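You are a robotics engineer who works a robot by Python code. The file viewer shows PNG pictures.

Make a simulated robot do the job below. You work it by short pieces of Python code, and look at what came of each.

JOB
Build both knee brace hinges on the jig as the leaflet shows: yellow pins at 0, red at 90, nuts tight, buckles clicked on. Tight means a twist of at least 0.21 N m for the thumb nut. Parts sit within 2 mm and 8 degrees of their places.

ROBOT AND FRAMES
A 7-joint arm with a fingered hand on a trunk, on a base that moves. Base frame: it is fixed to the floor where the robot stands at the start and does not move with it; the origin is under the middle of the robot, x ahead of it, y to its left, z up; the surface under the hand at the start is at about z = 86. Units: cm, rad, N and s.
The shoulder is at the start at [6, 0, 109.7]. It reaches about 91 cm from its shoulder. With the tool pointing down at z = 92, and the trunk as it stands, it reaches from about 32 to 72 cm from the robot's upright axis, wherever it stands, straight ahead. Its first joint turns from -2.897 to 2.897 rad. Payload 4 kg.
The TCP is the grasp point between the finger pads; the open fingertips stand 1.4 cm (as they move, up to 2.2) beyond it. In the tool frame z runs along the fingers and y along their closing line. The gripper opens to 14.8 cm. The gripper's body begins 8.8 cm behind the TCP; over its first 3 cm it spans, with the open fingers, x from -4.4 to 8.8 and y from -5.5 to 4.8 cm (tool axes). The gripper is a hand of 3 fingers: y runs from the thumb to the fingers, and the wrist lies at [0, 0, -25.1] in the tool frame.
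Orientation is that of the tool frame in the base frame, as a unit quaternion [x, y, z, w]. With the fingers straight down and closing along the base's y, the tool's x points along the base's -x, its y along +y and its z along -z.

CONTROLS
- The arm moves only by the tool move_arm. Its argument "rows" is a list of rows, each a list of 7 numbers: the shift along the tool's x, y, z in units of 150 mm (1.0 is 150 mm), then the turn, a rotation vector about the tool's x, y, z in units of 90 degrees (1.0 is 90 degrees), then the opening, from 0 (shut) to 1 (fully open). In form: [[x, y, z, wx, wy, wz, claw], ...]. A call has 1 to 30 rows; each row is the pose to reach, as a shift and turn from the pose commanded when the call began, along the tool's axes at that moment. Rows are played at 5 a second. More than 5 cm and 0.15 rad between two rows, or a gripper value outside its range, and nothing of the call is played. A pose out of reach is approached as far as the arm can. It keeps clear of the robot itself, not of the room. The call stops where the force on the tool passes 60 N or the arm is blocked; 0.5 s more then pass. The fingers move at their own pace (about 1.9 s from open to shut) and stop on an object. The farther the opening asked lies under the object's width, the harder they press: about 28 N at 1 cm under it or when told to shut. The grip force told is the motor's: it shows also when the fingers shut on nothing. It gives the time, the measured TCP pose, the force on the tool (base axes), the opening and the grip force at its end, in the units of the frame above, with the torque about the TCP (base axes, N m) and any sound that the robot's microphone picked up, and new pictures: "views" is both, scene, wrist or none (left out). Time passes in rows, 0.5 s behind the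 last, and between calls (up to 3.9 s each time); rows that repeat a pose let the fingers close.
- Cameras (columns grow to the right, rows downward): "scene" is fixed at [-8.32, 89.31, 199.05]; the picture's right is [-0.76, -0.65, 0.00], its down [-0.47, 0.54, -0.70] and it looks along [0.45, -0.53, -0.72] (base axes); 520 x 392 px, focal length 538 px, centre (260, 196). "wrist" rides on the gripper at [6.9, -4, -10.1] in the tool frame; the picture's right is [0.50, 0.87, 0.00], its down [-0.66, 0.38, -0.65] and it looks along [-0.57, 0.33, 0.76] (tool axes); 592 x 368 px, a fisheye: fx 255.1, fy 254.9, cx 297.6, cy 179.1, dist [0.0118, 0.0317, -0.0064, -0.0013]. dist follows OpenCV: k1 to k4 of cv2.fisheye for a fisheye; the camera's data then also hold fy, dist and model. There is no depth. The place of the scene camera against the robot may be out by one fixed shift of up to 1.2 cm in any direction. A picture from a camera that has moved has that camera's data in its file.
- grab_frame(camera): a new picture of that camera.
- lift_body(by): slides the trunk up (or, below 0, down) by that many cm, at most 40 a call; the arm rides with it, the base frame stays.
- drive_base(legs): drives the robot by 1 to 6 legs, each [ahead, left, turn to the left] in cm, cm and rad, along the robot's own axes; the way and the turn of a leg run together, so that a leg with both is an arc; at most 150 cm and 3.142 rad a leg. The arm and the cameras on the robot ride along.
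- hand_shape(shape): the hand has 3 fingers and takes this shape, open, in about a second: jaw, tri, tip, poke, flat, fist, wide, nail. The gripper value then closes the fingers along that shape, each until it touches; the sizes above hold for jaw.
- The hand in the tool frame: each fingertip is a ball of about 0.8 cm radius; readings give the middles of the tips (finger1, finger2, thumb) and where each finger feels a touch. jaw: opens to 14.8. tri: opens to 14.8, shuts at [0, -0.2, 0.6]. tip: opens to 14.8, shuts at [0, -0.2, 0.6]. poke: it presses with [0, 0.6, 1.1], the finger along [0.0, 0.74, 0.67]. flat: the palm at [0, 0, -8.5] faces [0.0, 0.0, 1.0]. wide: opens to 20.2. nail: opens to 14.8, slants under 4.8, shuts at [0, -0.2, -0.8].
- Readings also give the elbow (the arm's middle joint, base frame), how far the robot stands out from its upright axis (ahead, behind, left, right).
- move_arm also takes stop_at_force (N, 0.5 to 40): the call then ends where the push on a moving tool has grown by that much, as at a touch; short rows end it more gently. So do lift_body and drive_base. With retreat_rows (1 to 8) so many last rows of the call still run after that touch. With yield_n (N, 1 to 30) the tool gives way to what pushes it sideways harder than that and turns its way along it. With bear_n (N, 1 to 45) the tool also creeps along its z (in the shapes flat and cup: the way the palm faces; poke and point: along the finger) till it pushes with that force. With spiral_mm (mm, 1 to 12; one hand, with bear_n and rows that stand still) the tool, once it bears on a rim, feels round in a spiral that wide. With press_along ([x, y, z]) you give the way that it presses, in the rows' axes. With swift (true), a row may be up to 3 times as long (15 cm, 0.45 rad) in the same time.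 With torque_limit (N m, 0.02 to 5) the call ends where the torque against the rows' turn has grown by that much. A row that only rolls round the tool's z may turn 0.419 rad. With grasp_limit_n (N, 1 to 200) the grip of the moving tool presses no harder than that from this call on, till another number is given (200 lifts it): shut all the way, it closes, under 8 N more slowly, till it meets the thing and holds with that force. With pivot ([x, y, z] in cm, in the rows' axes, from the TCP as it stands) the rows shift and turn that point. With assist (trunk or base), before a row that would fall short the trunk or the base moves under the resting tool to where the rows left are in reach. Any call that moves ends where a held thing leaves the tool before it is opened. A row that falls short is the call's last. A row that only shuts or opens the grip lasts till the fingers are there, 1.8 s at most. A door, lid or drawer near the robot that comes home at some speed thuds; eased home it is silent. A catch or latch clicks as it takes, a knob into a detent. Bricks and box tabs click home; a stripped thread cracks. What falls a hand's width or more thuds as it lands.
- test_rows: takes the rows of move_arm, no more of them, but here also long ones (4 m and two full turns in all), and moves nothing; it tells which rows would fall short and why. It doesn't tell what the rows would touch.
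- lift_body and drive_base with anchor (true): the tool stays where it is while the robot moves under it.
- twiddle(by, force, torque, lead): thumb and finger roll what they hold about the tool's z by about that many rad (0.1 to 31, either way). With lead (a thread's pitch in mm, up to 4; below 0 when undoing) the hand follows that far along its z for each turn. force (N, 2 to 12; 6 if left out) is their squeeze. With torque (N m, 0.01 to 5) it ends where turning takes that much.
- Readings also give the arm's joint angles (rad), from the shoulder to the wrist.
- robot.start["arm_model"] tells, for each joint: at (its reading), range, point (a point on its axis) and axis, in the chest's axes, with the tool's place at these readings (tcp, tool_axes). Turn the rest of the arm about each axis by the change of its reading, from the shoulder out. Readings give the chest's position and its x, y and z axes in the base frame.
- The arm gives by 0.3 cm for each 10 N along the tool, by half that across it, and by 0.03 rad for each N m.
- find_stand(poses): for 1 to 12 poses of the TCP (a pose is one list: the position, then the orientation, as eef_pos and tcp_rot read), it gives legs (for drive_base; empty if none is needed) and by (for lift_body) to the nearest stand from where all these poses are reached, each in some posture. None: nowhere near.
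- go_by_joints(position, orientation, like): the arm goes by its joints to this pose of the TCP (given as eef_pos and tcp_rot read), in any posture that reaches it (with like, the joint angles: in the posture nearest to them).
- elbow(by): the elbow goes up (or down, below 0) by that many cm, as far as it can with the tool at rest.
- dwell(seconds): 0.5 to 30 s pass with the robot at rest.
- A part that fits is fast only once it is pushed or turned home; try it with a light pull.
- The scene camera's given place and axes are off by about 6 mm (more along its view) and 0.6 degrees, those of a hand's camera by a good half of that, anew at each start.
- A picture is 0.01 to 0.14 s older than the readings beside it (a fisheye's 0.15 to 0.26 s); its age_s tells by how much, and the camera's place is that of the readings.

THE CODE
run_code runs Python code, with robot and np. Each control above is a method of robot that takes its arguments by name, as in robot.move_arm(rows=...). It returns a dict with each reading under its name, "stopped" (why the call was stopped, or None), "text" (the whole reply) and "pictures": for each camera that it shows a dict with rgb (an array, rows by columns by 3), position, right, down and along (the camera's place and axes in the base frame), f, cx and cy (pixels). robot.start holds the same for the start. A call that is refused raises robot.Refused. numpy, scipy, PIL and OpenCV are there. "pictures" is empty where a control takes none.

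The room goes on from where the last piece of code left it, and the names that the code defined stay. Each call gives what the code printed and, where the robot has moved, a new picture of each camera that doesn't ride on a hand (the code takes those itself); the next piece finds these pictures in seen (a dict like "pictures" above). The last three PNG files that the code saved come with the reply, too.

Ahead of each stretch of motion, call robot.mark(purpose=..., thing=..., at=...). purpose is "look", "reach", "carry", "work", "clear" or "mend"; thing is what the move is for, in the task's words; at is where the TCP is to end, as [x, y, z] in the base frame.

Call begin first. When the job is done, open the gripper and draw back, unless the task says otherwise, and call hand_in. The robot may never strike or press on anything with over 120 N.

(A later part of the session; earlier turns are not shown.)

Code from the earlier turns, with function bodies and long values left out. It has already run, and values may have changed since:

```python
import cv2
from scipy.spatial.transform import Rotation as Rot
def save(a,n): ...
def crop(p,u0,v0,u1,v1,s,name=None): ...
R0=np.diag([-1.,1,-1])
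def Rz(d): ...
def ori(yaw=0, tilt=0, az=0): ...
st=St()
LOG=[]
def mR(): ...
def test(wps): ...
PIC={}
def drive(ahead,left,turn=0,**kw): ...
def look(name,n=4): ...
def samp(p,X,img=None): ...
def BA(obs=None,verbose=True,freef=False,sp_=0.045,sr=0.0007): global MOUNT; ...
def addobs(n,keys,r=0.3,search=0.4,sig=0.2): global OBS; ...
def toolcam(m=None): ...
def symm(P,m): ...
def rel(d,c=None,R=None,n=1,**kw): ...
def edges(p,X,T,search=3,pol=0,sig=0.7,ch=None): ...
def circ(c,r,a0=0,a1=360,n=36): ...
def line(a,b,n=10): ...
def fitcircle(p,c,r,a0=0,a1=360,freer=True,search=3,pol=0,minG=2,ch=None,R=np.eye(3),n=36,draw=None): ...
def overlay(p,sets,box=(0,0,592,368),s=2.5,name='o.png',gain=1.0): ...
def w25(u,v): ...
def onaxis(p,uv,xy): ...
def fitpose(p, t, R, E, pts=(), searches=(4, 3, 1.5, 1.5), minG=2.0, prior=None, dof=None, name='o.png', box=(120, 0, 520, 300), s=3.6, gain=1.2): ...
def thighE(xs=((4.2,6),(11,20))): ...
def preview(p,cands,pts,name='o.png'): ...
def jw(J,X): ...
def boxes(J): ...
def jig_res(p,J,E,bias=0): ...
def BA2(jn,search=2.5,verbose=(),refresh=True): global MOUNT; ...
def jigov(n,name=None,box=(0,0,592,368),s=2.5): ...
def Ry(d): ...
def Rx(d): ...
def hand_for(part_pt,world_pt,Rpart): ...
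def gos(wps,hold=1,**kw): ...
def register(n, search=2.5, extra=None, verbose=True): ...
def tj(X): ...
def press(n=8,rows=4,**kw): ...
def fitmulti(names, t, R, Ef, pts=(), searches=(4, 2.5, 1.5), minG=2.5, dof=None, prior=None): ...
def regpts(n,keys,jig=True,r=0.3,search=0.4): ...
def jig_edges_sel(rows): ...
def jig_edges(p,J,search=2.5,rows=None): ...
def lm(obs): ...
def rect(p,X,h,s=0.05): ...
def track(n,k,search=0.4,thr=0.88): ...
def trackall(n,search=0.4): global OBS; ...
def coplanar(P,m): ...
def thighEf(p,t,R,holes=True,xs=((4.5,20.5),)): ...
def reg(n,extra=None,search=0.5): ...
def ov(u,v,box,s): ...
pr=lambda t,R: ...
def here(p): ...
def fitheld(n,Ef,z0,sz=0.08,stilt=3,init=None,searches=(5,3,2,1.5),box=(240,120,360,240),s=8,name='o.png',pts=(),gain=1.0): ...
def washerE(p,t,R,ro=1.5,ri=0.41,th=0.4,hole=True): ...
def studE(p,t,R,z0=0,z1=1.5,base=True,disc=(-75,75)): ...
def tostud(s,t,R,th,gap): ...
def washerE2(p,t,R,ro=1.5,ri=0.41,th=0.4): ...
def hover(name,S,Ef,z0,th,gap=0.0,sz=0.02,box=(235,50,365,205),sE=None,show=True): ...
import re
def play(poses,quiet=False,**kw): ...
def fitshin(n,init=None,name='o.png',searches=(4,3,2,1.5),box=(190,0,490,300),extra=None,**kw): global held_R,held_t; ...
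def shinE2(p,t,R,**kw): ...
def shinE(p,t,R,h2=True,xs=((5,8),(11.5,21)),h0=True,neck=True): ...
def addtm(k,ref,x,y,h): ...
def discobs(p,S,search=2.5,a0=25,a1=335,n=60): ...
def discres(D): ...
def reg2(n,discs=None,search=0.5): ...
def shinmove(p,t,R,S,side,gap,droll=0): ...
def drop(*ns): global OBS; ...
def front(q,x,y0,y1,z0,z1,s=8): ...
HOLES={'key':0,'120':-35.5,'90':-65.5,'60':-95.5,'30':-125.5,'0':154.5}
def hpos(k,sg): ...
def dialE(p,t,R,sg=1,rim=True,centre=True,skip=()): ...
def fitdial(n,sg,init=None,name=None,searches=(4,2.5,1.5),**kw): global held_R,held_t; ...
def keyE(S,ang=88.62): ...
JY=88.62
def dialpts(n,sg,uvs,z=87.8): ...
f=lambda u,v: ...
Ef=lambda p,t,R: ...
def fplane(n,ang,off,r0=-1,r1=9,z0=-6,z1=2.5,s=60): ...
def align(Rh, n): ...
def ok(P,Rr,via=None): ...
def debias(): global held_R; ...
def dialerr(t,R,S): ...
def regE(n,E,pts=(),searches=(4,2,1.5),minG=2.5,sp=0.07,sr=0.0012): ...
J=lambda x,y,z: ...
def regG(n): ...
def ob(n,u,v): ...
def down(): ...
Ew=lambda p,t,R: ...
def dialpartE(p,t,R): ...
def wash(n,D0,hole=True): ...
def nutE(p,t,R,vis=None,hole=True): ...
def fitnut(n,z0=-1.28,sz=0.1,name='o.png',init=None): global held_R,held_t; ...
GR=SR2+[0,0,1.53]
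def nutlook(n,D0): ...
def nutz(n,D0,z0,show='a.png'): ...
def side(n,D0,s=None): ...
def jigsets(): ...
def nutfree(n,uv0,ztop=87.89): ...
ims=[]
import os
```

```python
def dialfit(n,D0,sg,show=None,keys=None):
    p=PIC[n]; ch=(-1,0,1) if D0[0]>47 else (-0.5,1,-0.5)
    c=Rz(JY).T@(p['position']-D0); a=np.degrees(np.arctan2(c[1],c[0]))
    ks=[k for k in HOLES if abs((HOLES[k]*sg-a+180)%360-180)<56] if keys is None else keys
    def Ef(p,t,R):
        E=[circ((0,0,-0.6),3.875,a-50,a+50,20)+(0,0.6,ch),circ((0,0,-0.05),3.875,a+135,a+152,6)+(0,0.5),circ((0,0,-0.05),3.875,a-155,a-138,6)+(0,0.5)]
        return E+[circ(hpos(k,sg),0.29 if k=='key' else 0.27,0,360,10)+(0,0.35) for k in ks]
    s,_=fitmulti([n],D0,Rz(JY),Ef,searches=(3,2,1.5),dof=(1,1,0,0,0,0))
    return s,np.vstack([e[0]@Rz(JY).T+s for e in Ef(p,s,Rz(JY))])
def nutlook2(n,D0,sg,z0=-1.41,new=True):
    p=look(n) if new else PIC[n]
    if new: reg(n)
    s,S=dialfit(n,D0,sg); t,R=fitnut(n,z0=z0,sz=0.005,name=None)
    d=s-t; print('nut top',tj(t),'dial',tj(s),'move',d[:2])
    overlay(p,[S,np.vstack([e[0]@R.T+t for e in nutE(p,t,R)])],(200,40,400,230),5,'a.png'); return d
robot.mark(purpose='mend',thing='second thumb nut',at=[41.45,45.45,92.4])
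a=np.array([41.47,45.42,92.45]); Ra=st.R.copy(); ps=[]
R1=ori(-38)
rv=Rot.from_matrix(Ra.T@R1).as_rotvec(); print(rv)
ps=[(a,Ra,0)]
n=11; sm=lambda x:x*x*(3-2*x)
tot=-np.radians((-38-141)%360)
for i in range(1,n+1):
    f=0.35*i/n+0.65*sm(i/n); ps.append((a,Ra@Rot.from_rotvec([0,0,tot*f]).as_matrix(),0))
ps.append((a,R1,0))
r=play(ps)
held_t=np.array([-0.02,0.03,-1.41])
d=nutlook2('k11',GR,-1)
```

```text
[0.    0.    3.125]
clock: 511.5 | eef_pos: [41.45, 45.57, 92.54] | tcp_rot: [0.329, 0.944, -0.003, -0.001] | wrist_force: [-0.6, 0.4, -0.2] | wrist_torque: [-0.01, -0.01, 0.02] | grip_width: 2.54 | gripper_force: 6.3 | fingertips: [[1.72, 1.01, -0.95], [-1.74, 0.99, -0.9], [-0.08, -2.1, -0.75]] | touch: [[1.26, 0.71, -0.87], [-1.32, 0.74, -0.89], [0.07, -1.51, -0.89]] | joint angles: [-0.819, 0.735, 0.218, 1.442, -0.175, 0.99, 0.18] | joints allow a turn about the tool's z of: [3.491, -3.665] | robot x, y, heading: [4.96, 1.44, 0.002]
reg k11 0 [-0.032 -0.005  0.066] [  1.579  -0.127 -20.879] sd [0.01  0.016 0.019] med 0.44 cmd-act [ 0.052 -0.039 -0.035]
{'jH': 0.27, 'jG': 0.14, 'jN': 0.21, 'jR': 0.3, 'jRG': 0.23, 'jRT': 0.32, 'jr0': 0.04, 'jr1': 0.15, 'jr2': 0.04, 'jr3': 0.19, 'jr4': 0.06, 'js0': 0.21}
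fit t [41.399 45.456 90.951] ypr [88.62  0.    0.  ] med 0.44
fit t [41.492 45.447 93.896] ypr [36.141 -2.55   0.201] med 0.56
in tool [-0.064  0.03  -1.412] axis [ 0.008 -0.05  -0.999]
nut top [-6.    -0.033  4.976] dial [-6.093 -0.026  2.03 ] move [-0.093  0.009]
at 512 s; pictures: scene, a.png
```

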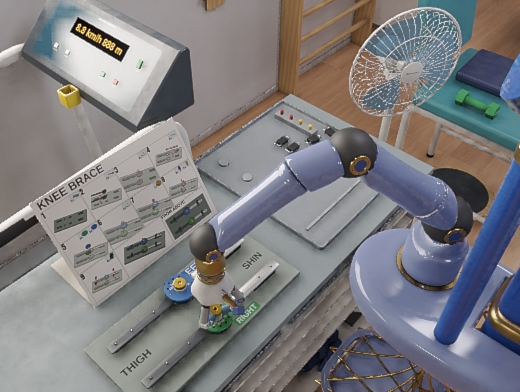

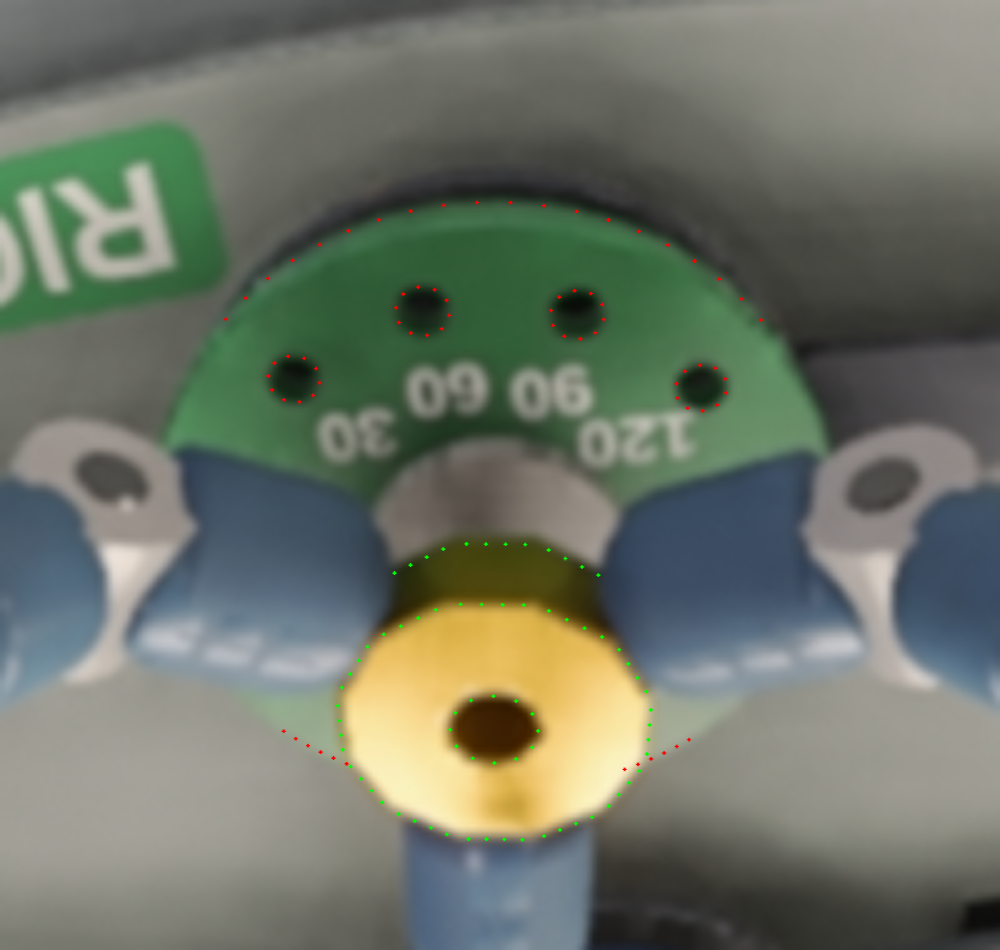

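```python
a=st.p+[-0.07,0.0,0]
r=play([(a+[0,0,z],st.R,0) for z in (-0.1,-0.2,-0.3,-0.4,-0.5,-0.6,-0.7)],stop_at_force=2)
d=nutlook2('k12',GR,-1)
```

```text
clock: 513.3 | eef_pos: [41.36, 45.45, 91.74] | tcp_rot: [0.328, 0.945, 0.0, 0.001] | wrist_force: [0.6, 0.6, 0.8] | wrist_torque: [0.01, -0.04, -0.02] | grip_width: 2.57 | gripper_force: 6.0 | fingertips: [[1.72, 1.01, -0.95], [-1.74, 0.99, -0.9], [0.01, -2.08, -0.89]] | touch: [[1.22, 0.66, -0.91], [-1.32, 0.74, -0.95], [-0.02, -1.47, -0.95]] | joint angles: [-0.82, 0.742, 0.216, 1.454, -0.18, 0.965, 0.183] | joints allow a turn about the tool's z of: [3.491, -3.665] | robot x, y, heading: [4.97, 1.43, 0.002]
reg k12 0 [0.089 0.056 0.011] [ 0.829 -0.003  0.672] sd [0.009 0.013 0.015] med 0.26 cmd-act [-0.065 -0.07   0.024]
{'jH': 0.14, 'jG': 0.04, 'jT': 0.03, 'jN': 0.16, 'jR': 0.2, 'jRG': 0.24, 'jRT': 0.36, 'jr0': 0.17, 'jr1': 0.3, 'jr2': 0.08, 'jr3': 0.16, 'jr4': 0.02, 'js0': 0.24, 'js1': 0.21}
fit t [41.396 45.462 90.951] ypr [88.62  0.    0.  ] med 0.42
fit t [41.563 45.483 93.141] ypr [37.331 -1.121 -0.058] med 0.58
in tool [-0.084  0.055 -1.415] axis [ 0.004 -0.019 -1.   ]
nut top [-5.93   0.004  4.221] dial [-6.097 -0.02   2.03 ] move [-0.168 -0.021]
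at 513 s; pictures: scene, a.png
```

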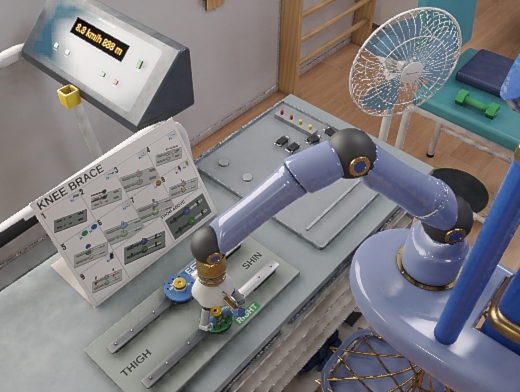

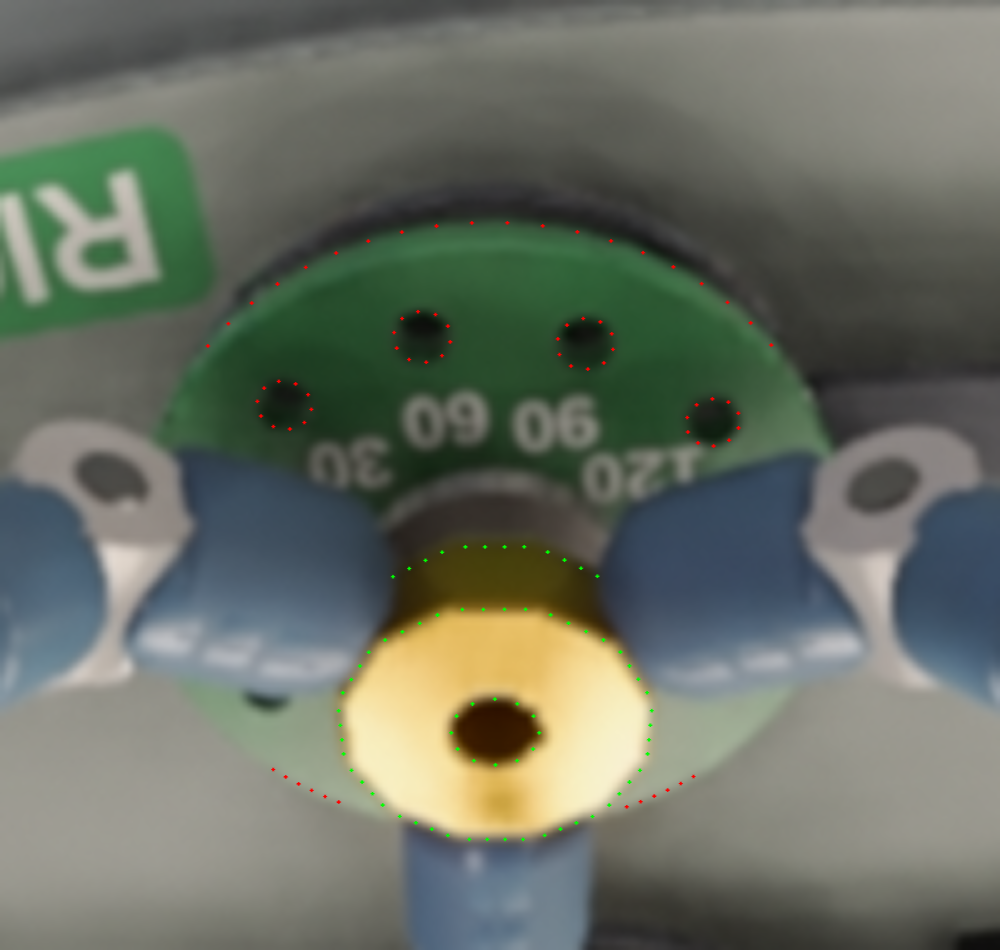

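```python
robot.mark(purpose='work',thing='second thumb nut',at=[41.4,45.45,91.6])
a=st.p.copy(); Ra=st.R.copy()
ps=[(a,Ra,0)]*2+[(a,Ra@Rot.from_rotvec([0,0,th]).as_matrix(),0) for th in np.linspace(0,3.05,17)[1:]]
r=play(ps,bear_n=3,torque_limit=0.15)
p=look('k13'); reg('k13'); crop(p,200,40,400,230,5,'a.png'); print(p['P'])
```

```text
clock: 517.4 | eef_pos: [41.45, 45.42, 91.62] | tcp_rot: [0.958, -0.287, -0.003, -0.001] | wrist_force: [1.9, -2.7, 1.0] | wrist_torque: [0.04, 0.06, 0.01] | grip_width: 2.62 | gripper_force: 5.8 | fingertips: [[1.72, 1.01, -0.95], [-1.74, 0.99, -0.9], [0.02, -1.91, -0.92]] | touch: [[1.19, 0.75, -0.93], [-1.27, 0.65, -0.85], [-0.01, -1.35, -0.89]] | joint angles: [-1.265, 0.785, -0.475, 1.454, 0.401, 1.002, 2.843] | joints allow a turn about the tool's z of: [0.524, -6.283] | robot x, y, heading: [4.97, 1.43, 0.002]
reg k13 0 [0. 0. 0.] [0. 0. 0.] sd [0.07 0.07 0.07] med 0.0 cmd-act [0.067 0.016 0.057]
{}
[41.383 45.404 91.563]
at 517 s; pictures: scene, a.png
```

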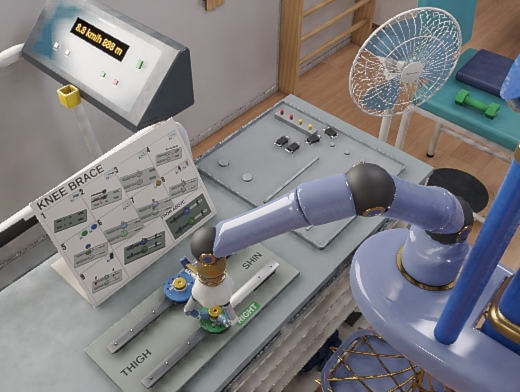

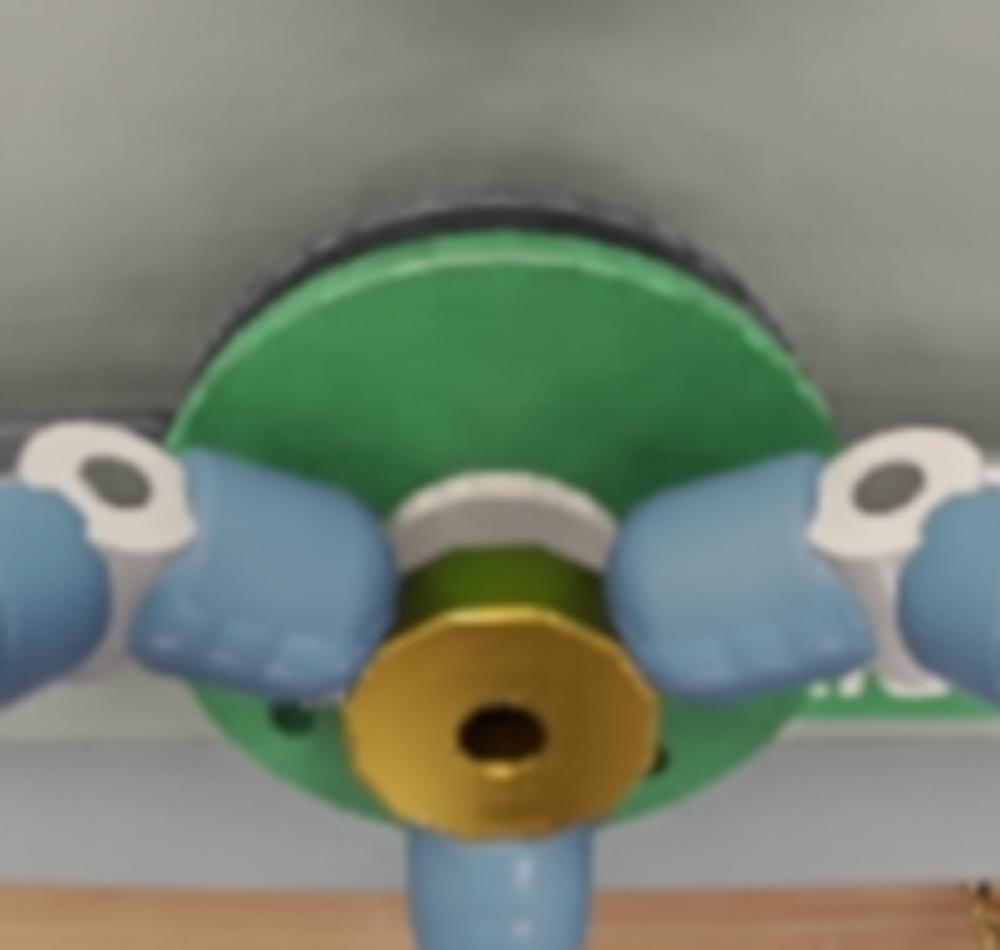

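```python
def rolls(q,Ra,tot,c,n):
    out=[]
    for i in range(1,n+1):
        x=i/n; f=0.75*x+0.25*x*x*(3-2*x); out.append((q,Ra@Rot.from_rotvec([0,0,tot*f]).as_matrix(),c))
    return out
def yawof(R): return np.degrees(np.arctan2(*((R@R0.T)[[1,0],0])))
def stroke(q,back=270,fwd=270,lim=0.12,g=7):
    Ra=ori(yawof(st.R))
    ps=[(st.p.copy(),st.R.copy(),0.27),(q,Ra,0.27)]+rolls(q,Ra,-np.radians(back),0.27,int(np.ceil(np.radians(back)/0.365)))
    Rb=ps[-1][1]; ps+=[(q,Rb,0.24)]+[(q,Rb,0)]*4
    r=play(ps,grasp_limit_n=g)
    if r['stopped']: return r
    return play(rolls(q,Rb,np.radians(fwd),0,int(np.ceil(np.radians(fwd)/0.3))),torque_limit=lim)
qc=np.array([41.45,45.40,91.65])
r=stroke(qc,back=300,fwd=270)
p=look('k14'); crop(p,200,40,400,230,5,'a.png')
```

```text
clock: 523.8 | eef_pos: [41.42, 45.47, 91.58] | tcp_rot: [-0.688, 0.726, 0.0, -0.001] | wrist_force: [-0.7, 0.5, -0.8] | mean force: [-0.24, -0.04, 0.12] | wrist_torque: [0.0, 0.01, -0.01] | grip_width: 2.65 | gripper_force: 6.7 | fingertips: [[1.82, 1.0, -0.93], [-1.67, 1.1, -0.79], [0.03, -2.05, -0.86]] | touch: [[1.28, 0.67, -0.85], [-1.18, 0.69, -0.89], [0.03, -1.56, -0.86]] | joint angles: [-0.52, 0.852, 0.707, 1.454, -0.595, 1.058, -1.731] | joints allow a turn about the tool's z of: [5.76, -1.571] | robot x, y, heading: [4.96, 1.44, 0.002]
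clock: 527.4 | eef_pos: [41.23, 45.51, 91.58] | tcp_rot: [1.0, -0.03, -0.004, -0.001] | wrist_force: [0.1, -1.5, 0.2] | wrist_torque: [0.01, -0.03, 0.03] | grip_width: 2.59 | gripper_force: 7.0 | fingertips: [[1.82, 1.0, -0.93], [-1.79, 0.85, -0.87], [0.03, -2.05, -0.86]] | touch: [[1.3, 0.64, -0.89], [-1.21, 0.61, -0.96], [-0.04, -1.56, -0.92]] | joint angles: [-1.189, 0.763, -0.356, 1.456, 0.304, 0.979, 2.384] | joints allow a turn about the tool's z of: [1.047, -6.283] | robot x, y, heading: [4.96, 1.43, 0.002]
at 527 s; pictures: scene, a.png
```

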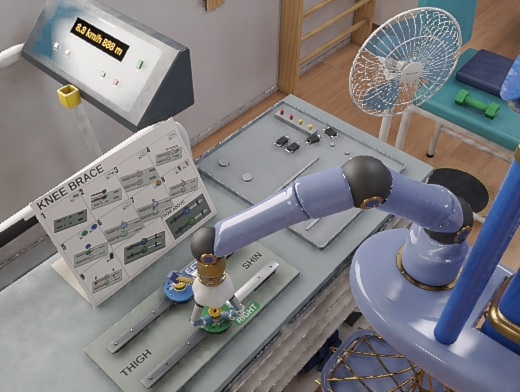

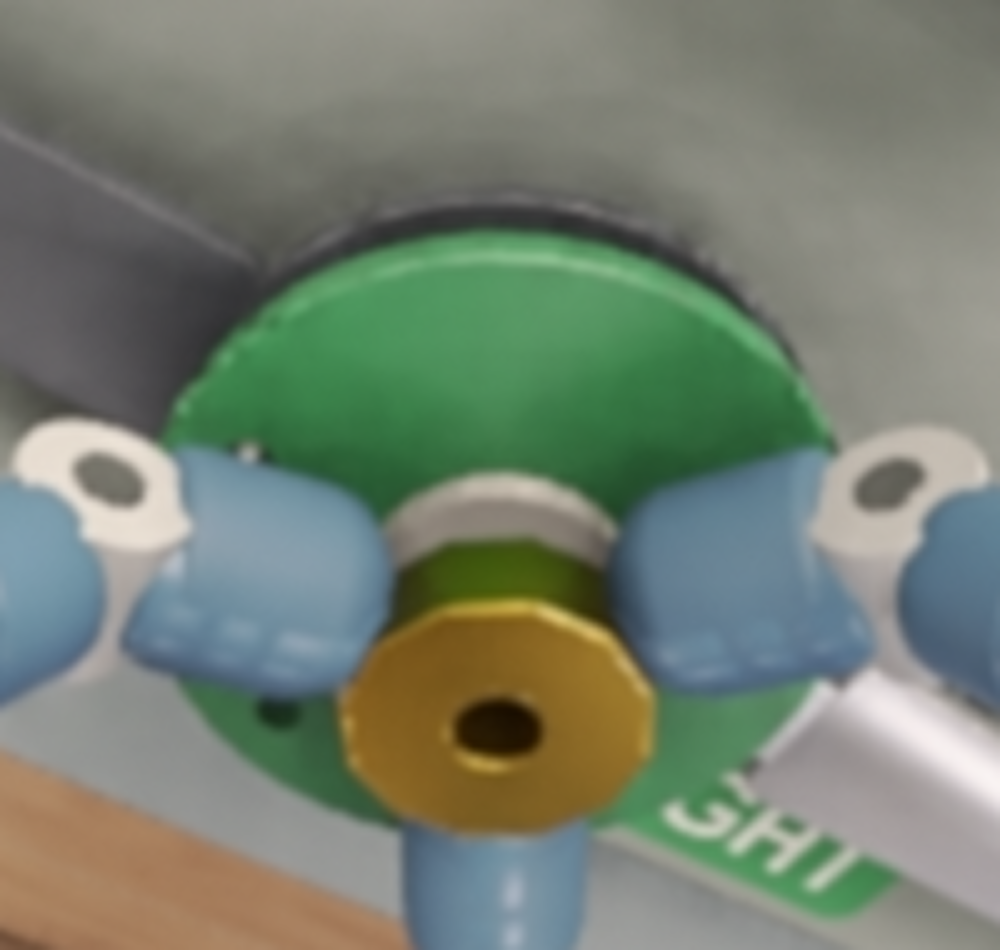

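```python
qc=np.array([41.47,45.40,91.62])
ims=[]
for i in range(3):
    r=stroke(qc,back=270 if i==0 else 300,fwd=300)
    p=look('k15_%d'%i); ims.append(crop(p,250,110,350,220,5))
    if r['stopped']: break
save(np.hstack(ims),'a.png')
```

```text
clock: 533.1 | eef_pos: [41.3, 45.52, 91.59] | tcp_rot: [-0.685, 0.728, -0.001, 0.0] | wrist_force: [-0.2, -0.2, -0.1] | mean force: [-0.26, 0.03, 0.08] | wrist_torque: [0.03, -0.02, 0.03] | grip_width: 2.68 | gripper_force: 5.1 | fingertips: [[1.82, 1.0, -0.93], [-1.78, 1.07, -0.94], [-0.02, -2.15, -0.76]] | touch: [[1.31, 0.85, -0.82], [-1.26, 0.72, -0.93], [0.03, -1.54, -0.77]] | joint angles: [-0.522, 0.852, 0.707, 1.452, -0.595, 1.059, -1.728] | joints allow a turn about the tool's z of: [5.76, -1.571] | robot x, y, heading: [4.96, 1.43, 0.002]
clock: 537.2 | eef_pos: [41.27, 45.45, 91.49] | tcp_rot: [0.959, -0.284, 0.0, 0.0] | wrist_force: [-0.3, -1.7, 0.7] | wrist_torque: [0.03, -0.03, 0.06] | grip_width: 2.58 | gripper_force: 4.6 | fingertips: [[1.82, 1.0, -0.93], [-1.78, 1.07, -0.94], [-0.02, -2.15, -0.76]] | touch: [[1.31, 0.7, -0.91], [-1.16, 0.67, -0.9], [-0.02, -1.45, -0.78]] | joint angles: [-1.269, 0.785, -0.476, 1.457, 0.396, 0.995, 2.845] | joints allow a turn about the tool's z of: [0.524, -6.283] | robot x, y, heading: [4.97, 1.44, 0.002]
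clock: 543.8 | eef_pos: [41.32, 45.45, 91.44] | tcp_rot: [-0.688, 0.726, 0.001, -0.001] | wrist_force: [-0.3, 0.1, -1.2] | mean force: [-0.04, -0.22, 0.14] | wrist_torque: [-0.01, -0.03, 0.0] | grip_width: 2.63 | gripper_force: 4.8 | fingertips: [[1.77, 0.98, -0.88], [-1.78, 1.05, -0.77], [0.0, -2.21, -0.93]] | touch: [[1.18, 0.64, -0.81], [-1.36, 0.62, -0.79], [0.01, -1.51, -0.87]] | joint angles: [-0.517, 0.855, 0.71, 1.454, -0.595, 1.058, -1.733] | joints allow a turn about the tool's z of: [5.76, -1.571] | robot x, y, heading: [4.96, 1.44, 0.002]
clock: 548.1 | eef_pos: [41.32, 45.44, 91.48] | tcp_rot: [0.958, -0.286, -0.001, 0.001] | wrist_force: [-0.5, -3.2, -0.5] | wrist_torque: [0.05, 0.01, 0.01] | grip_width: 2.63 | gripper_force: 5.8 | fingertips: [[1.83, 0.9, -0.86], [-1.79, 0.96, -0.82], [0.0, -2.21, -0.93]] | touch: [[1.26, 0.71, -0.78], [-1.3, 0.54, -0.8], [0.11, -1.52, -0.96]] | joint angles: [-1.265, 0.787, -0.475, 1.452, 0.394, 1.002, 2.847] | joints allow a turn about the tool's z of: [0.524, -6.283] | robot x, y, heading: [4.96, 1.43, 0.002]
clock: 554.4 | eef_pos: [41.32, 45.48, 91.44] | tcp_rot: [-0.687, 0.726, -0.001, -0.002] | wrist_force: [-0.3, -0.2, -0.2] | mean force: [0.1, 0.0, 0.39] | wrist_torque: [-0.01, -0.01, 0.05] | grip_width: 2.67 | gripper_force: 7.0 | fingertips: [[1.71, 1.03, -0.9], [-1.75, 0.98, -0.94], [0.0, -2.21, -0.93]] | touch: [[1.14, 0.71, -0.98], [-1.28, 0.6, -0.93], [0.15, -1.63, -0.92]] | joint angles: [-0.52, 0.857, 0.709, 1.452, -0.599, 1.059, -1.73] | joints allow a turn about the tool's z of: [5.76, -1.571] | robot x, y, heading: [4.97, 1.43, 0.002]
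clock: 558.4 | eef_pos: [41.39, 45.3, 91.48] | tcp_rot: [0.958, -0.286, -0.002, -0.001] | wrist_force: [-0.6, -1.7, 0.9] | wrist_torque: [0.02, -0.02, 0.03] | grip_width: 2.68 | gripper_force: 7.2 | fingertips: [[1.79, 0.92, -0.94], [-1.75, 0.98, -0.94], [0.0, -2.21, -0.93]] | touch: [[1.21, 0.68, -0.84], [-1.28, 0.58, -0.92], [0.14, -1.67, -0.99]] | joint angles: [-1.264, 0.784, -0.471, 1.461, 0.4, 0.993, 2.84] | joints allow a turn about the tool's z of: [0.524, -6.283] | robot x, y, heading: [4.96, 1.43, 0.002]
at 558 s; pictures: scene, a.png
```

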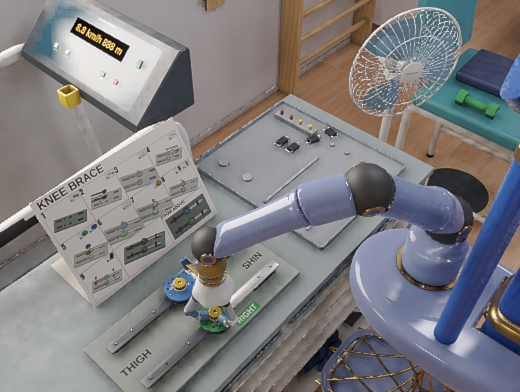

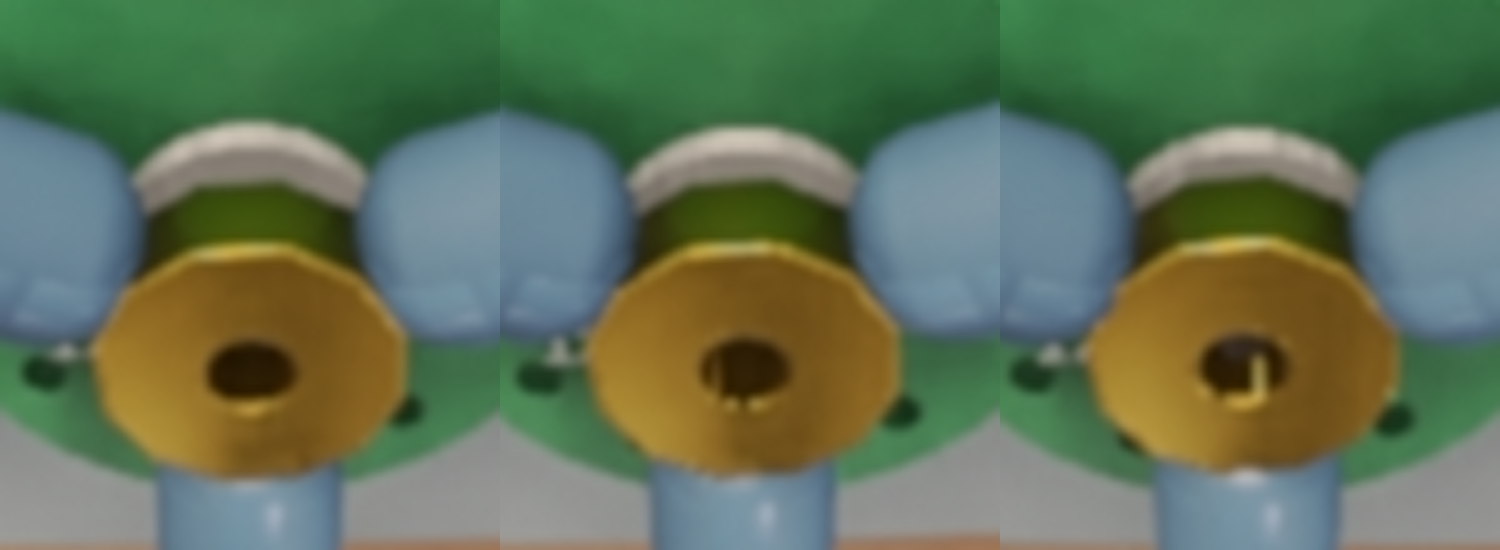

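```python
ims=[]
for i in range(2):
    r=stroke(qc+[0,0,0.03],back=307 if i==0 else 300,fwd=300,g=8)
    p=look('k16_%d'%i); ims.append(crop(p,250,110,350,220,5))
    if r['stopped']: break
save(np.hstack(ims),'a.png')
```

```text
clock: 564.8 | eef_pos: [41.44, 45.46, 91.58] | tcp_rot: [0.729, -0.685, 0.001, 0.003] | wrist_force: [0.2, -0.3, -1.1] | mean force: [-0.09, -0.13, 0.04] | wrist_torque: [-0.02, -0.03, 0.0] | grip_width: 2.68 | gripper_force: 7.7 | fingertips: [[1.74, 1.01, -0.88], [-1.75, 0.98, -0.94], [0.0, -2.08, -0.89]] | touch: [[1.35, 0.64, -0.8], [-1.26, 0.74, -0.87], [0.01, -1.52, -0.89]] | joint angles: [-0.508, 0.866, 0.731, 1.449, -0.618, 1.073, -1.836] | joints allow a turn about the tool's z of: [5.76, -1.396] | robot x, y, heading: [4.97, 1.44, 0.002]
clock: 568.2 | eef_pos: [41.41, 45.5, 91.59] | tcp_rot: [0.914, 0.406, -0.002, -0.003] | wrist_force: [2.7, -0.5, 0.6] | wrist_torque: [-0.04, -0.04, 0.16] | grip_width: 2.6 | gripper_force: 8.0 | fingertips: [[1.76, 0.86, -0.91], [-1.82, 0.98, -0.94], [0.0, -2.08, -0.89]] | touch: [[1.17, 0.68, -0.86], [-1.4, 0.74, -0.81], [0.08, -1.49, -0.94]] | joint angles: [-1.058, 0.74, -0.152, 1.452, 0.131, 0.96, 1.602] | joints allow a turn about the tool's z of: [1.92, -5.236] | robot x, y, heading: [4.96, 1.43, 0.002] | stopped in row 14: the torque grew by the amount asked; the commanded pose is now the measured one
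at 568 s; pictures: scene, a.png
```

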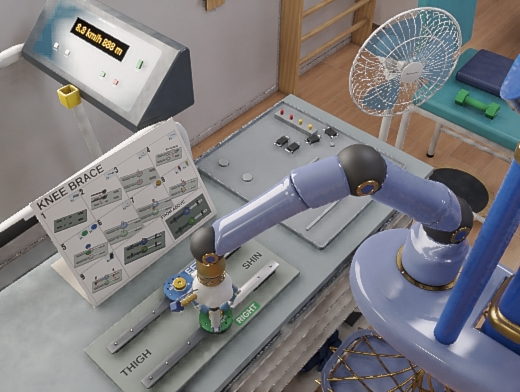

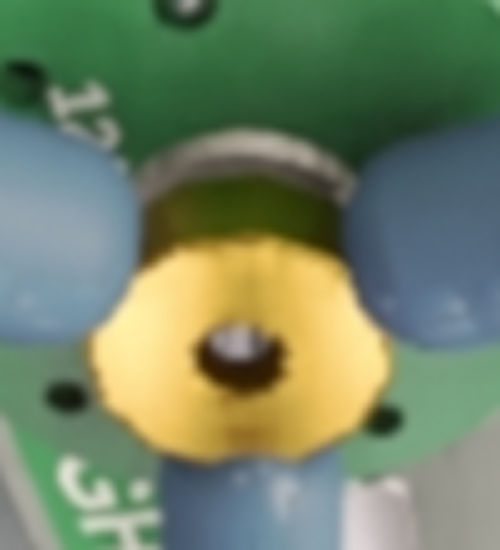

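```python
q=st.p.copy(); Ra=st.R.copy()
r=play([(q,Ra,0)]*3,grasp_limit_n=14)
t0=r['wrist_torque'][2]; print(t0)
ps=[(q,Ra@Rot.from_rotvec([0,0,0.04*i]).as_matrix(),0) for i in range(1,26)]
r=play(ps,torque_limit=float(max(0.05,0.28-t0)))
print(yawof(Ra),yawof(mR()))
p=look('k17'); crop(p,250,110,350,220,7,'a.png')
```

```text
clock: 569.0 | eef_pos: [41.41, 45.5, 91.56] | tcp_rot: [0.913, 0.407, -0.002, -0.003] | wrist_force: [1.5, 0.1, -0.7] | mean force: [1.35, -0.53, 0.27] | wrist_torque: [-0.05, 0.0, 0.16] | grip_width: 2.61 | gripper_force: 13.7 | fingertips: [[1.54, 0.93, -0.9], [-1.82, 0.98, -0.94], [0.0, -2.08, -0.89]] | touch: [[1.09, 0.81, -0.72], [-1.41, 0.68, -0.71], [0.11, -1.47, -0.99]] | joint angles: [-1.058, 0.742, -0.152, 1.452, 0.131, 0.96, 1.602] | joints allow a turn about the tool's z of: [1.92, -5.236] | robot x, y, heading: [4.97, 1.44, 0.002]
0.16
clock: 575.1 | eef_pos: [41.38, 45.41, 91.51] | tcp_rot: [0.995, 0.103, -0.004, 0.0] | wrist_force: [0.1, -1.7, 0.1] | wrist_torque: [0.02, -0.02, 0.22] | grip_width: 2.59 | gripper_force: 13.9 | fingertips: [[1.83, 0.96, -0.89], [-1.76, 0.93, -0.88], [0.01, -2.05, -0.95]] | touch: [[1.33, 0.76, -0.82], [-1.21, 0.55, -0.77], [0.13, -1.46, -0.69]] | joint angles: [-1.152, 0.754, -0.295, 1.456, 0.251, 0.972, 2.157] | joints allow a turn about the tool's z of: [1.222, -5.934] | robot x, y, heading: [4.97, 1.44, 0.002] | stopped in row 17: the torque grew by the amount asked; the commanded pose is now the measured one
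-132.09804106280197 -168.17967167952426
at 575 s; pictures: scene, a.png
```

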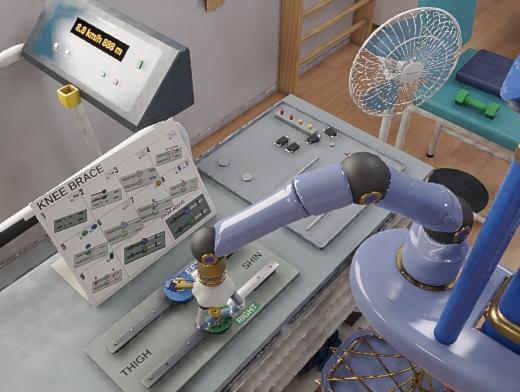

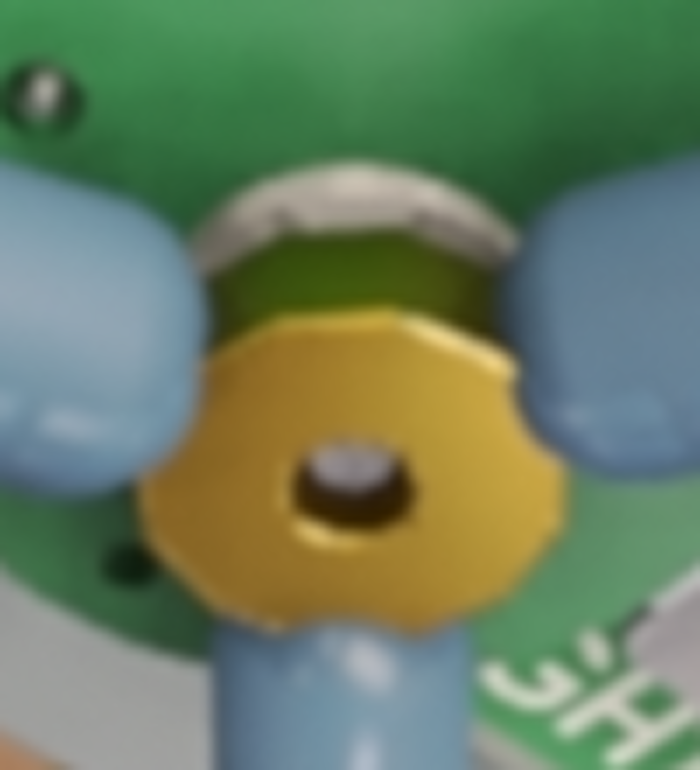

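```python
q=st.p.copy(); Ra=st.R.copy()
ps=[(q,Ra@Rot.from_rotvec([0,0,0.03*i]).as_matrix(),0) for i in range(1,16)]
r=play(ps,torque_limit=0.085)
print(yawof(Ra),yawof(mR()))
p=look('k18'); crop(p,250,110,350,220,7,'a.png')
```

```text
clock: 576.2 | eef_pos: [41.36, 45.42, 91.51] | tcp_rot: [0.997, 0.082, -0.003, -0.001] | wrist_force: [-0.2, -1.0, 0.4] | wrist_torque: [0.0, 0.02, 0.21] | grip_width: 2.6 | gripper_force: 13.5 | fingertips: [[1.83, 0.96, -0.89], [-1.76, 0.93, -0.88], [0.01, -2.05, -0.95]] | touch: [[1.36, 0.77, -0.7], [-1.17, 0.64, -0.62], [0.18, -1.47, -0.67]] | joint angles: [-1.157, 0.754, -0.304, 1.457, 0.26, 0.972, 2.19] | joints allow a turn about the tool's z of: [1.222, -5.934] | robot x, y, heading: [4.97, 1.44, 0.002] | stopped in row 3: the torque grew by the amount asked; the commanded pose is now the measured one
-168.17967167952426 -170.595969623868
at 576 s; pictures: scene, a.png
```

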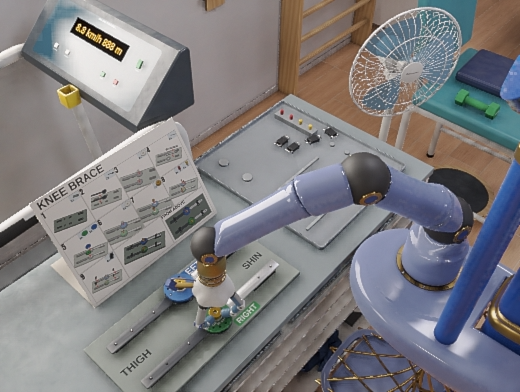

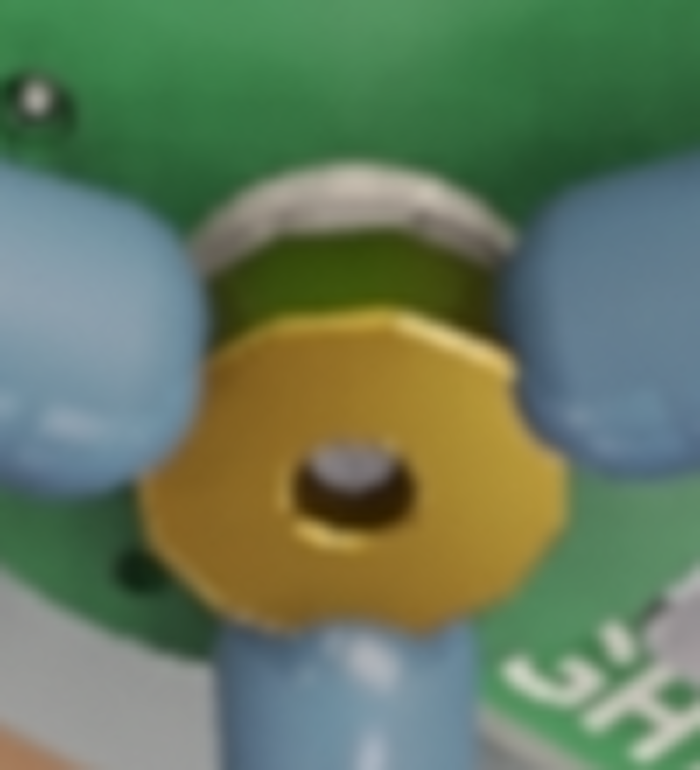

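```python
for l in LOG:
    m=float(re.search(r'clock: ([\d.]+)',l['text']).group(1))
    if 470<m<483 or m>567: print(m,l['wrist_torque'],round(yawof(Rot.from_quat(l['tcp_rot']).as_matrix()),1),l['gripper_force'],(l['stopped'] or '')[:120])
ps=[robot.grab_frame(camera='wrist') for i in range(6)]
print([x.get('wrist_torque') for x in ps], ps[0]['text'])
```

```text
473.1 [0.02, 0.01, -0.05] -91.8 0.1 the twist at the wrist rose to the torque asked for
477.0 [-0.01, 0.05, 0.01] -82.4 14.0 
480.6 [0.01, 0.03, 0.3] -103.6 14.0 stopped in row 11: the torque grew by the amount asked; the commanded pose is now the measured one
482.2 [0.01, -0.01, 0.01] -104.1 0.1 
568.2 [-0.04, -0.04, 0.16] -132.1 8.0 stopped in row 14: the torque grew by the amount asked; the commanded pose is now the measured one
569.0 [-0.05, 0.0, 0.16] -131.9 13.7 
575.1 [0.02, -0.02, 0.22] -168.2 13.9 stopped in row 17: the torque grew by the amount asked; the commanded pose is now the measured one
576.2 [0.0, 0.02, 0.21] -170.6 13.5 stopped in row 3: the torque grew by the amount asked; the commanded pose is now the measured one
[None, None, None, None, None, None] taken
at 576 s; pictures: none, as the robot has not moved
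```

```python
q=st.p.copy(); Ra=st.R.copy()
ps=[(q,Ra@Rot.from_rotvec([0,0,0.04*i]).as_matrix(),0) for i in range(1,11)]
r=play(ps,torque_limit=0.14)
print(yawof(Ra),yawof(mR()))
p=look('k19'); crop(p,250,110,350,220,7,'a.png')
```

```text
clock: 578.8 | eef_pos: [41.37, 45.44, 91.53] | tcp_rot: [1.0, -0.003, -0.005, -0.002] | wrist_force: [-1.1, 0.8, 1.1] | wrist_torque: [-0.02, 0.01, 0.29] | grip_width: 2.59 | gripper_force: 14.0 | fingertips: [[1.83, 0.96, -0.89], [-1.61, 1.01, -0.84], [-0.08, -2.06, -0.84]] | touch: [[1.29, 0.84, -0.67], [-1.22, 0.54, -0.62], [0.16, -1.49, -0.74]] | joint angles: [-1.18, 0.759, -0.34, 1.457, 0.291, 0.977, 2.337] | joints allow a turn about the tool's z of: [1.047, -6.109] | robot x, y, heading: [4.97, 1.43, 0.002] | stopped in row 6: the torque grew by the amount asked; the commanded pose is now the measured one
-170.595969623868 179.65736504380104
at 579 s; pictures: scene, a.png
```

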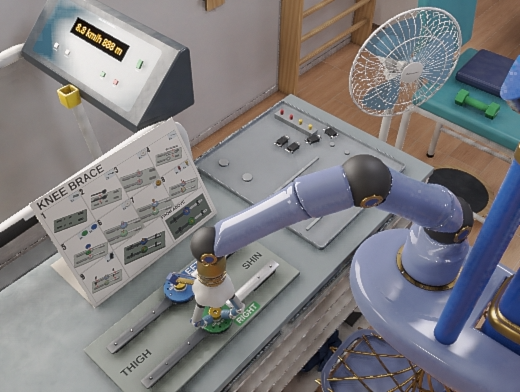

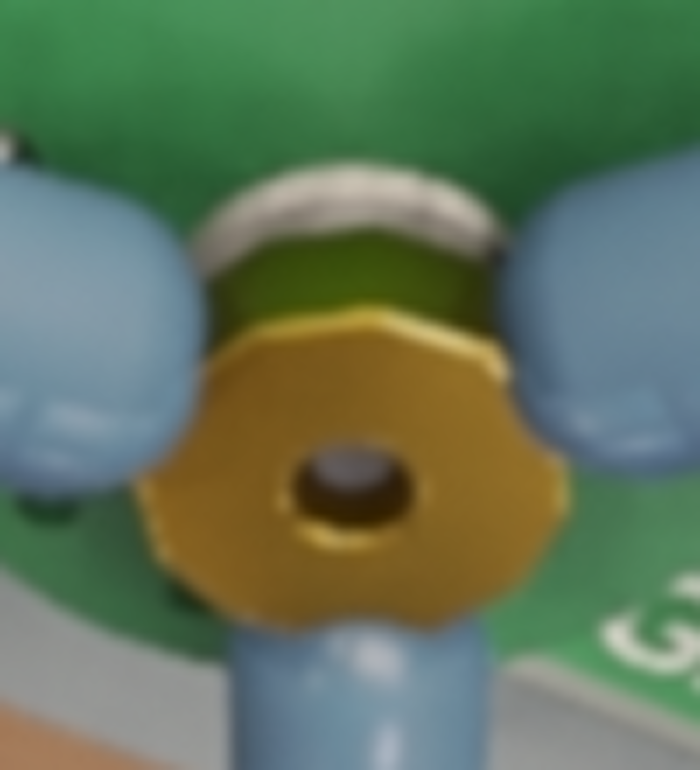

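```python
robot.mark(purpose='clear',thing='second thumb nut',at=[42.5,41,97])
q=st.p.copy(); Ra=ori(yawof(st.R))
ps=[(q,st.R,0.28)]*2+[(q,Ra,0.28)]
r=play(ps)
p=look('k20'); crop(p,250,110,350,220,7,'b.png')
r=gos([(q+[0,0,2.5],None,0.28,1.2),(np.array([50,22,97.]),ori(-135),0.2)],hold=0)
robot.mark(purpose='reach',thing='first yellow pin',at=[67.4,-26.3,92.5])
r=drive(-0.3,-6.0)
```

```text
clock: 580.5 | eef_pos: [41.44, 45.39, 91.71] | tcp_rot: [1.0, -0.007, -0.002, 0.002] | wrist_force: [1.6, -0.2, -0.2] | wrist_torque: [0.01, 0.0, 0.0] | grip_width: 4.12 | gripper_force: 0.0 | fingertips: [[2.47, 1.39, -0.78], [-2.5, 1.54, -0.8], [0.04, -2.95, -0.79]] | joint angles: [-1.187, 0.761, -0.347, 1.456, 0.288, 0.981, 2.351] | joints allow a turn about the tool's z of: [1.047, -6.109] | robot x, y, heading: [4.97, 1.44, 0.002]
clock: 582.9 | eef_pos: [49.88, 21.78, 96.94] | tcp_rot: [0.926, 0.378, 0.002, -0.002] | wrist_force: [-0.3, -0.1, 0.2] | wrist_torque: [-0.01, -0.02, 0.0] | grip_width: 2.96 | gripper_force: 0.0 | fingertips: [[1.94, 1.04, -0.78], [-1.94, 1.09, -0.81], [0.0, -2.27, -0.88]] | joint angles: [-0.689, 0.414, -0.262, 1.843, 0.136, 0.899, 1.162] | joints allow a turn about the tool's z of: [2.618, -5.061] | robot x, y, heading: [4.96, 1.44, 0.002]
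clock: 584.3 | eef_pos: [49.48, 15.82, 97.05] | tcp_rot: [0.926, 0.377, 0.002, -0.001] | wrist_force: [-1.1, 0.5, -0.6] | wrist_torque: [-0.03, -0.01, 0.01] | grip_width: 2.99 | gripper_force: 0.0 | fingertips: [[1.99, 1.14, -0.77], [-1.94, 1.09, -0.81], [0.0, -2.27, -0.88]] | joint angles: [-0.693, 0.414, -0.262, 1.841, 0.136, 0.899, 1.166] | robot x, y, heading: [4.45, -4.68, 0.0]
at 584 s; pictures: scene, b.png
```

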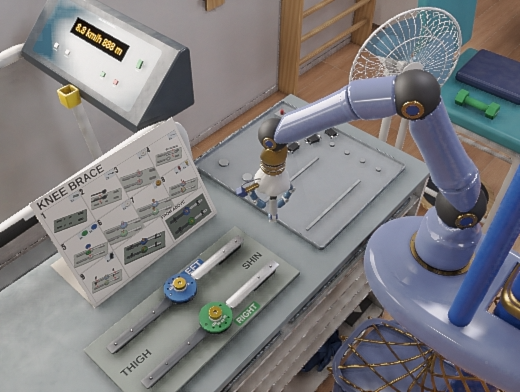

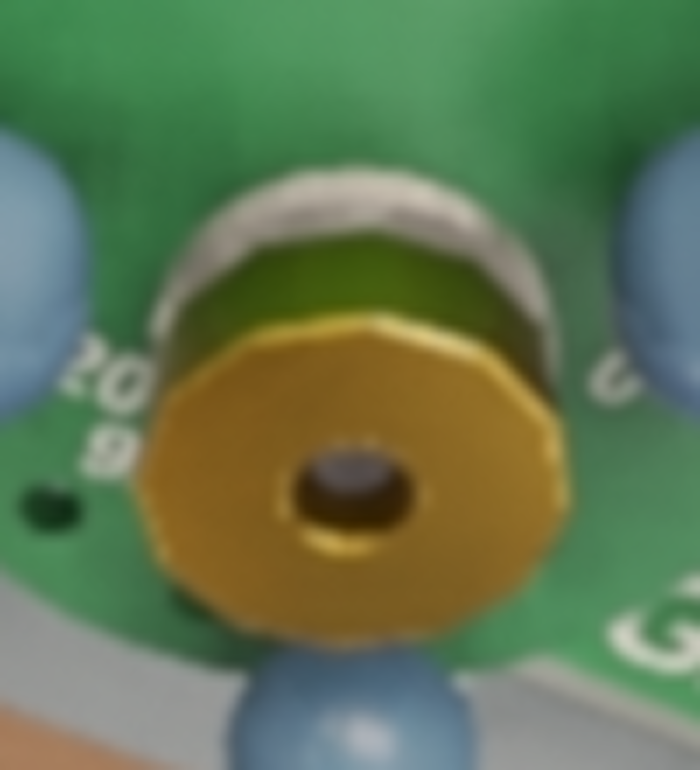

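```python
w1=[(np.array([62,-14,95.]),None,0.16),(np.array([67.45,-26.3,91.6]),ori(-90),0.16,2.5)]
w1[0]=(w1[0][0],ori(-100),0.16)
test(w1)
r=gos(w1,hold=1)
p=look('p1'); save(cv2.resize(p['rgb'],None,fx=2,fy=2,interpolation=cv2.INTER_CUBIC),'b.png'); crop(p,200,70,400,230,5,'a.png')
```

```text
16 every row is in reach
fingertips at the last pose, as now bent (base frame): [[68.7, -24.3, 92.3], [68.6, -28.3, 92.3], [65.2, -26.3, 92.4]]
clock: 587.9 | eef_pos: [67.52, -26.43, 91.45] | tcp_rot: [0.706, 0.709, -0.001, -0.002] | wrist_force: [0.2, 0.0, 0.8] | wrist_torque: [-0.01, 0.01, 0.01] | grip_width: 2.49 | gripper_force: 0.0 | fingertips: [[1.76, 1.02, -0.86], [-1.7, 0.97, -0.87], [-0.02, -2.07, -0.88]] | joint angles: [0.3, 0.983, -0.134, 0.988, 0.12, 1.182, -0.424] | joints allow a turn about the tool's z of: [3.665, -2.967] | robot x, y, heading: [4.45, -4.65, 0.0]
at 588 s; pictures: scene, b.png, a.png
```

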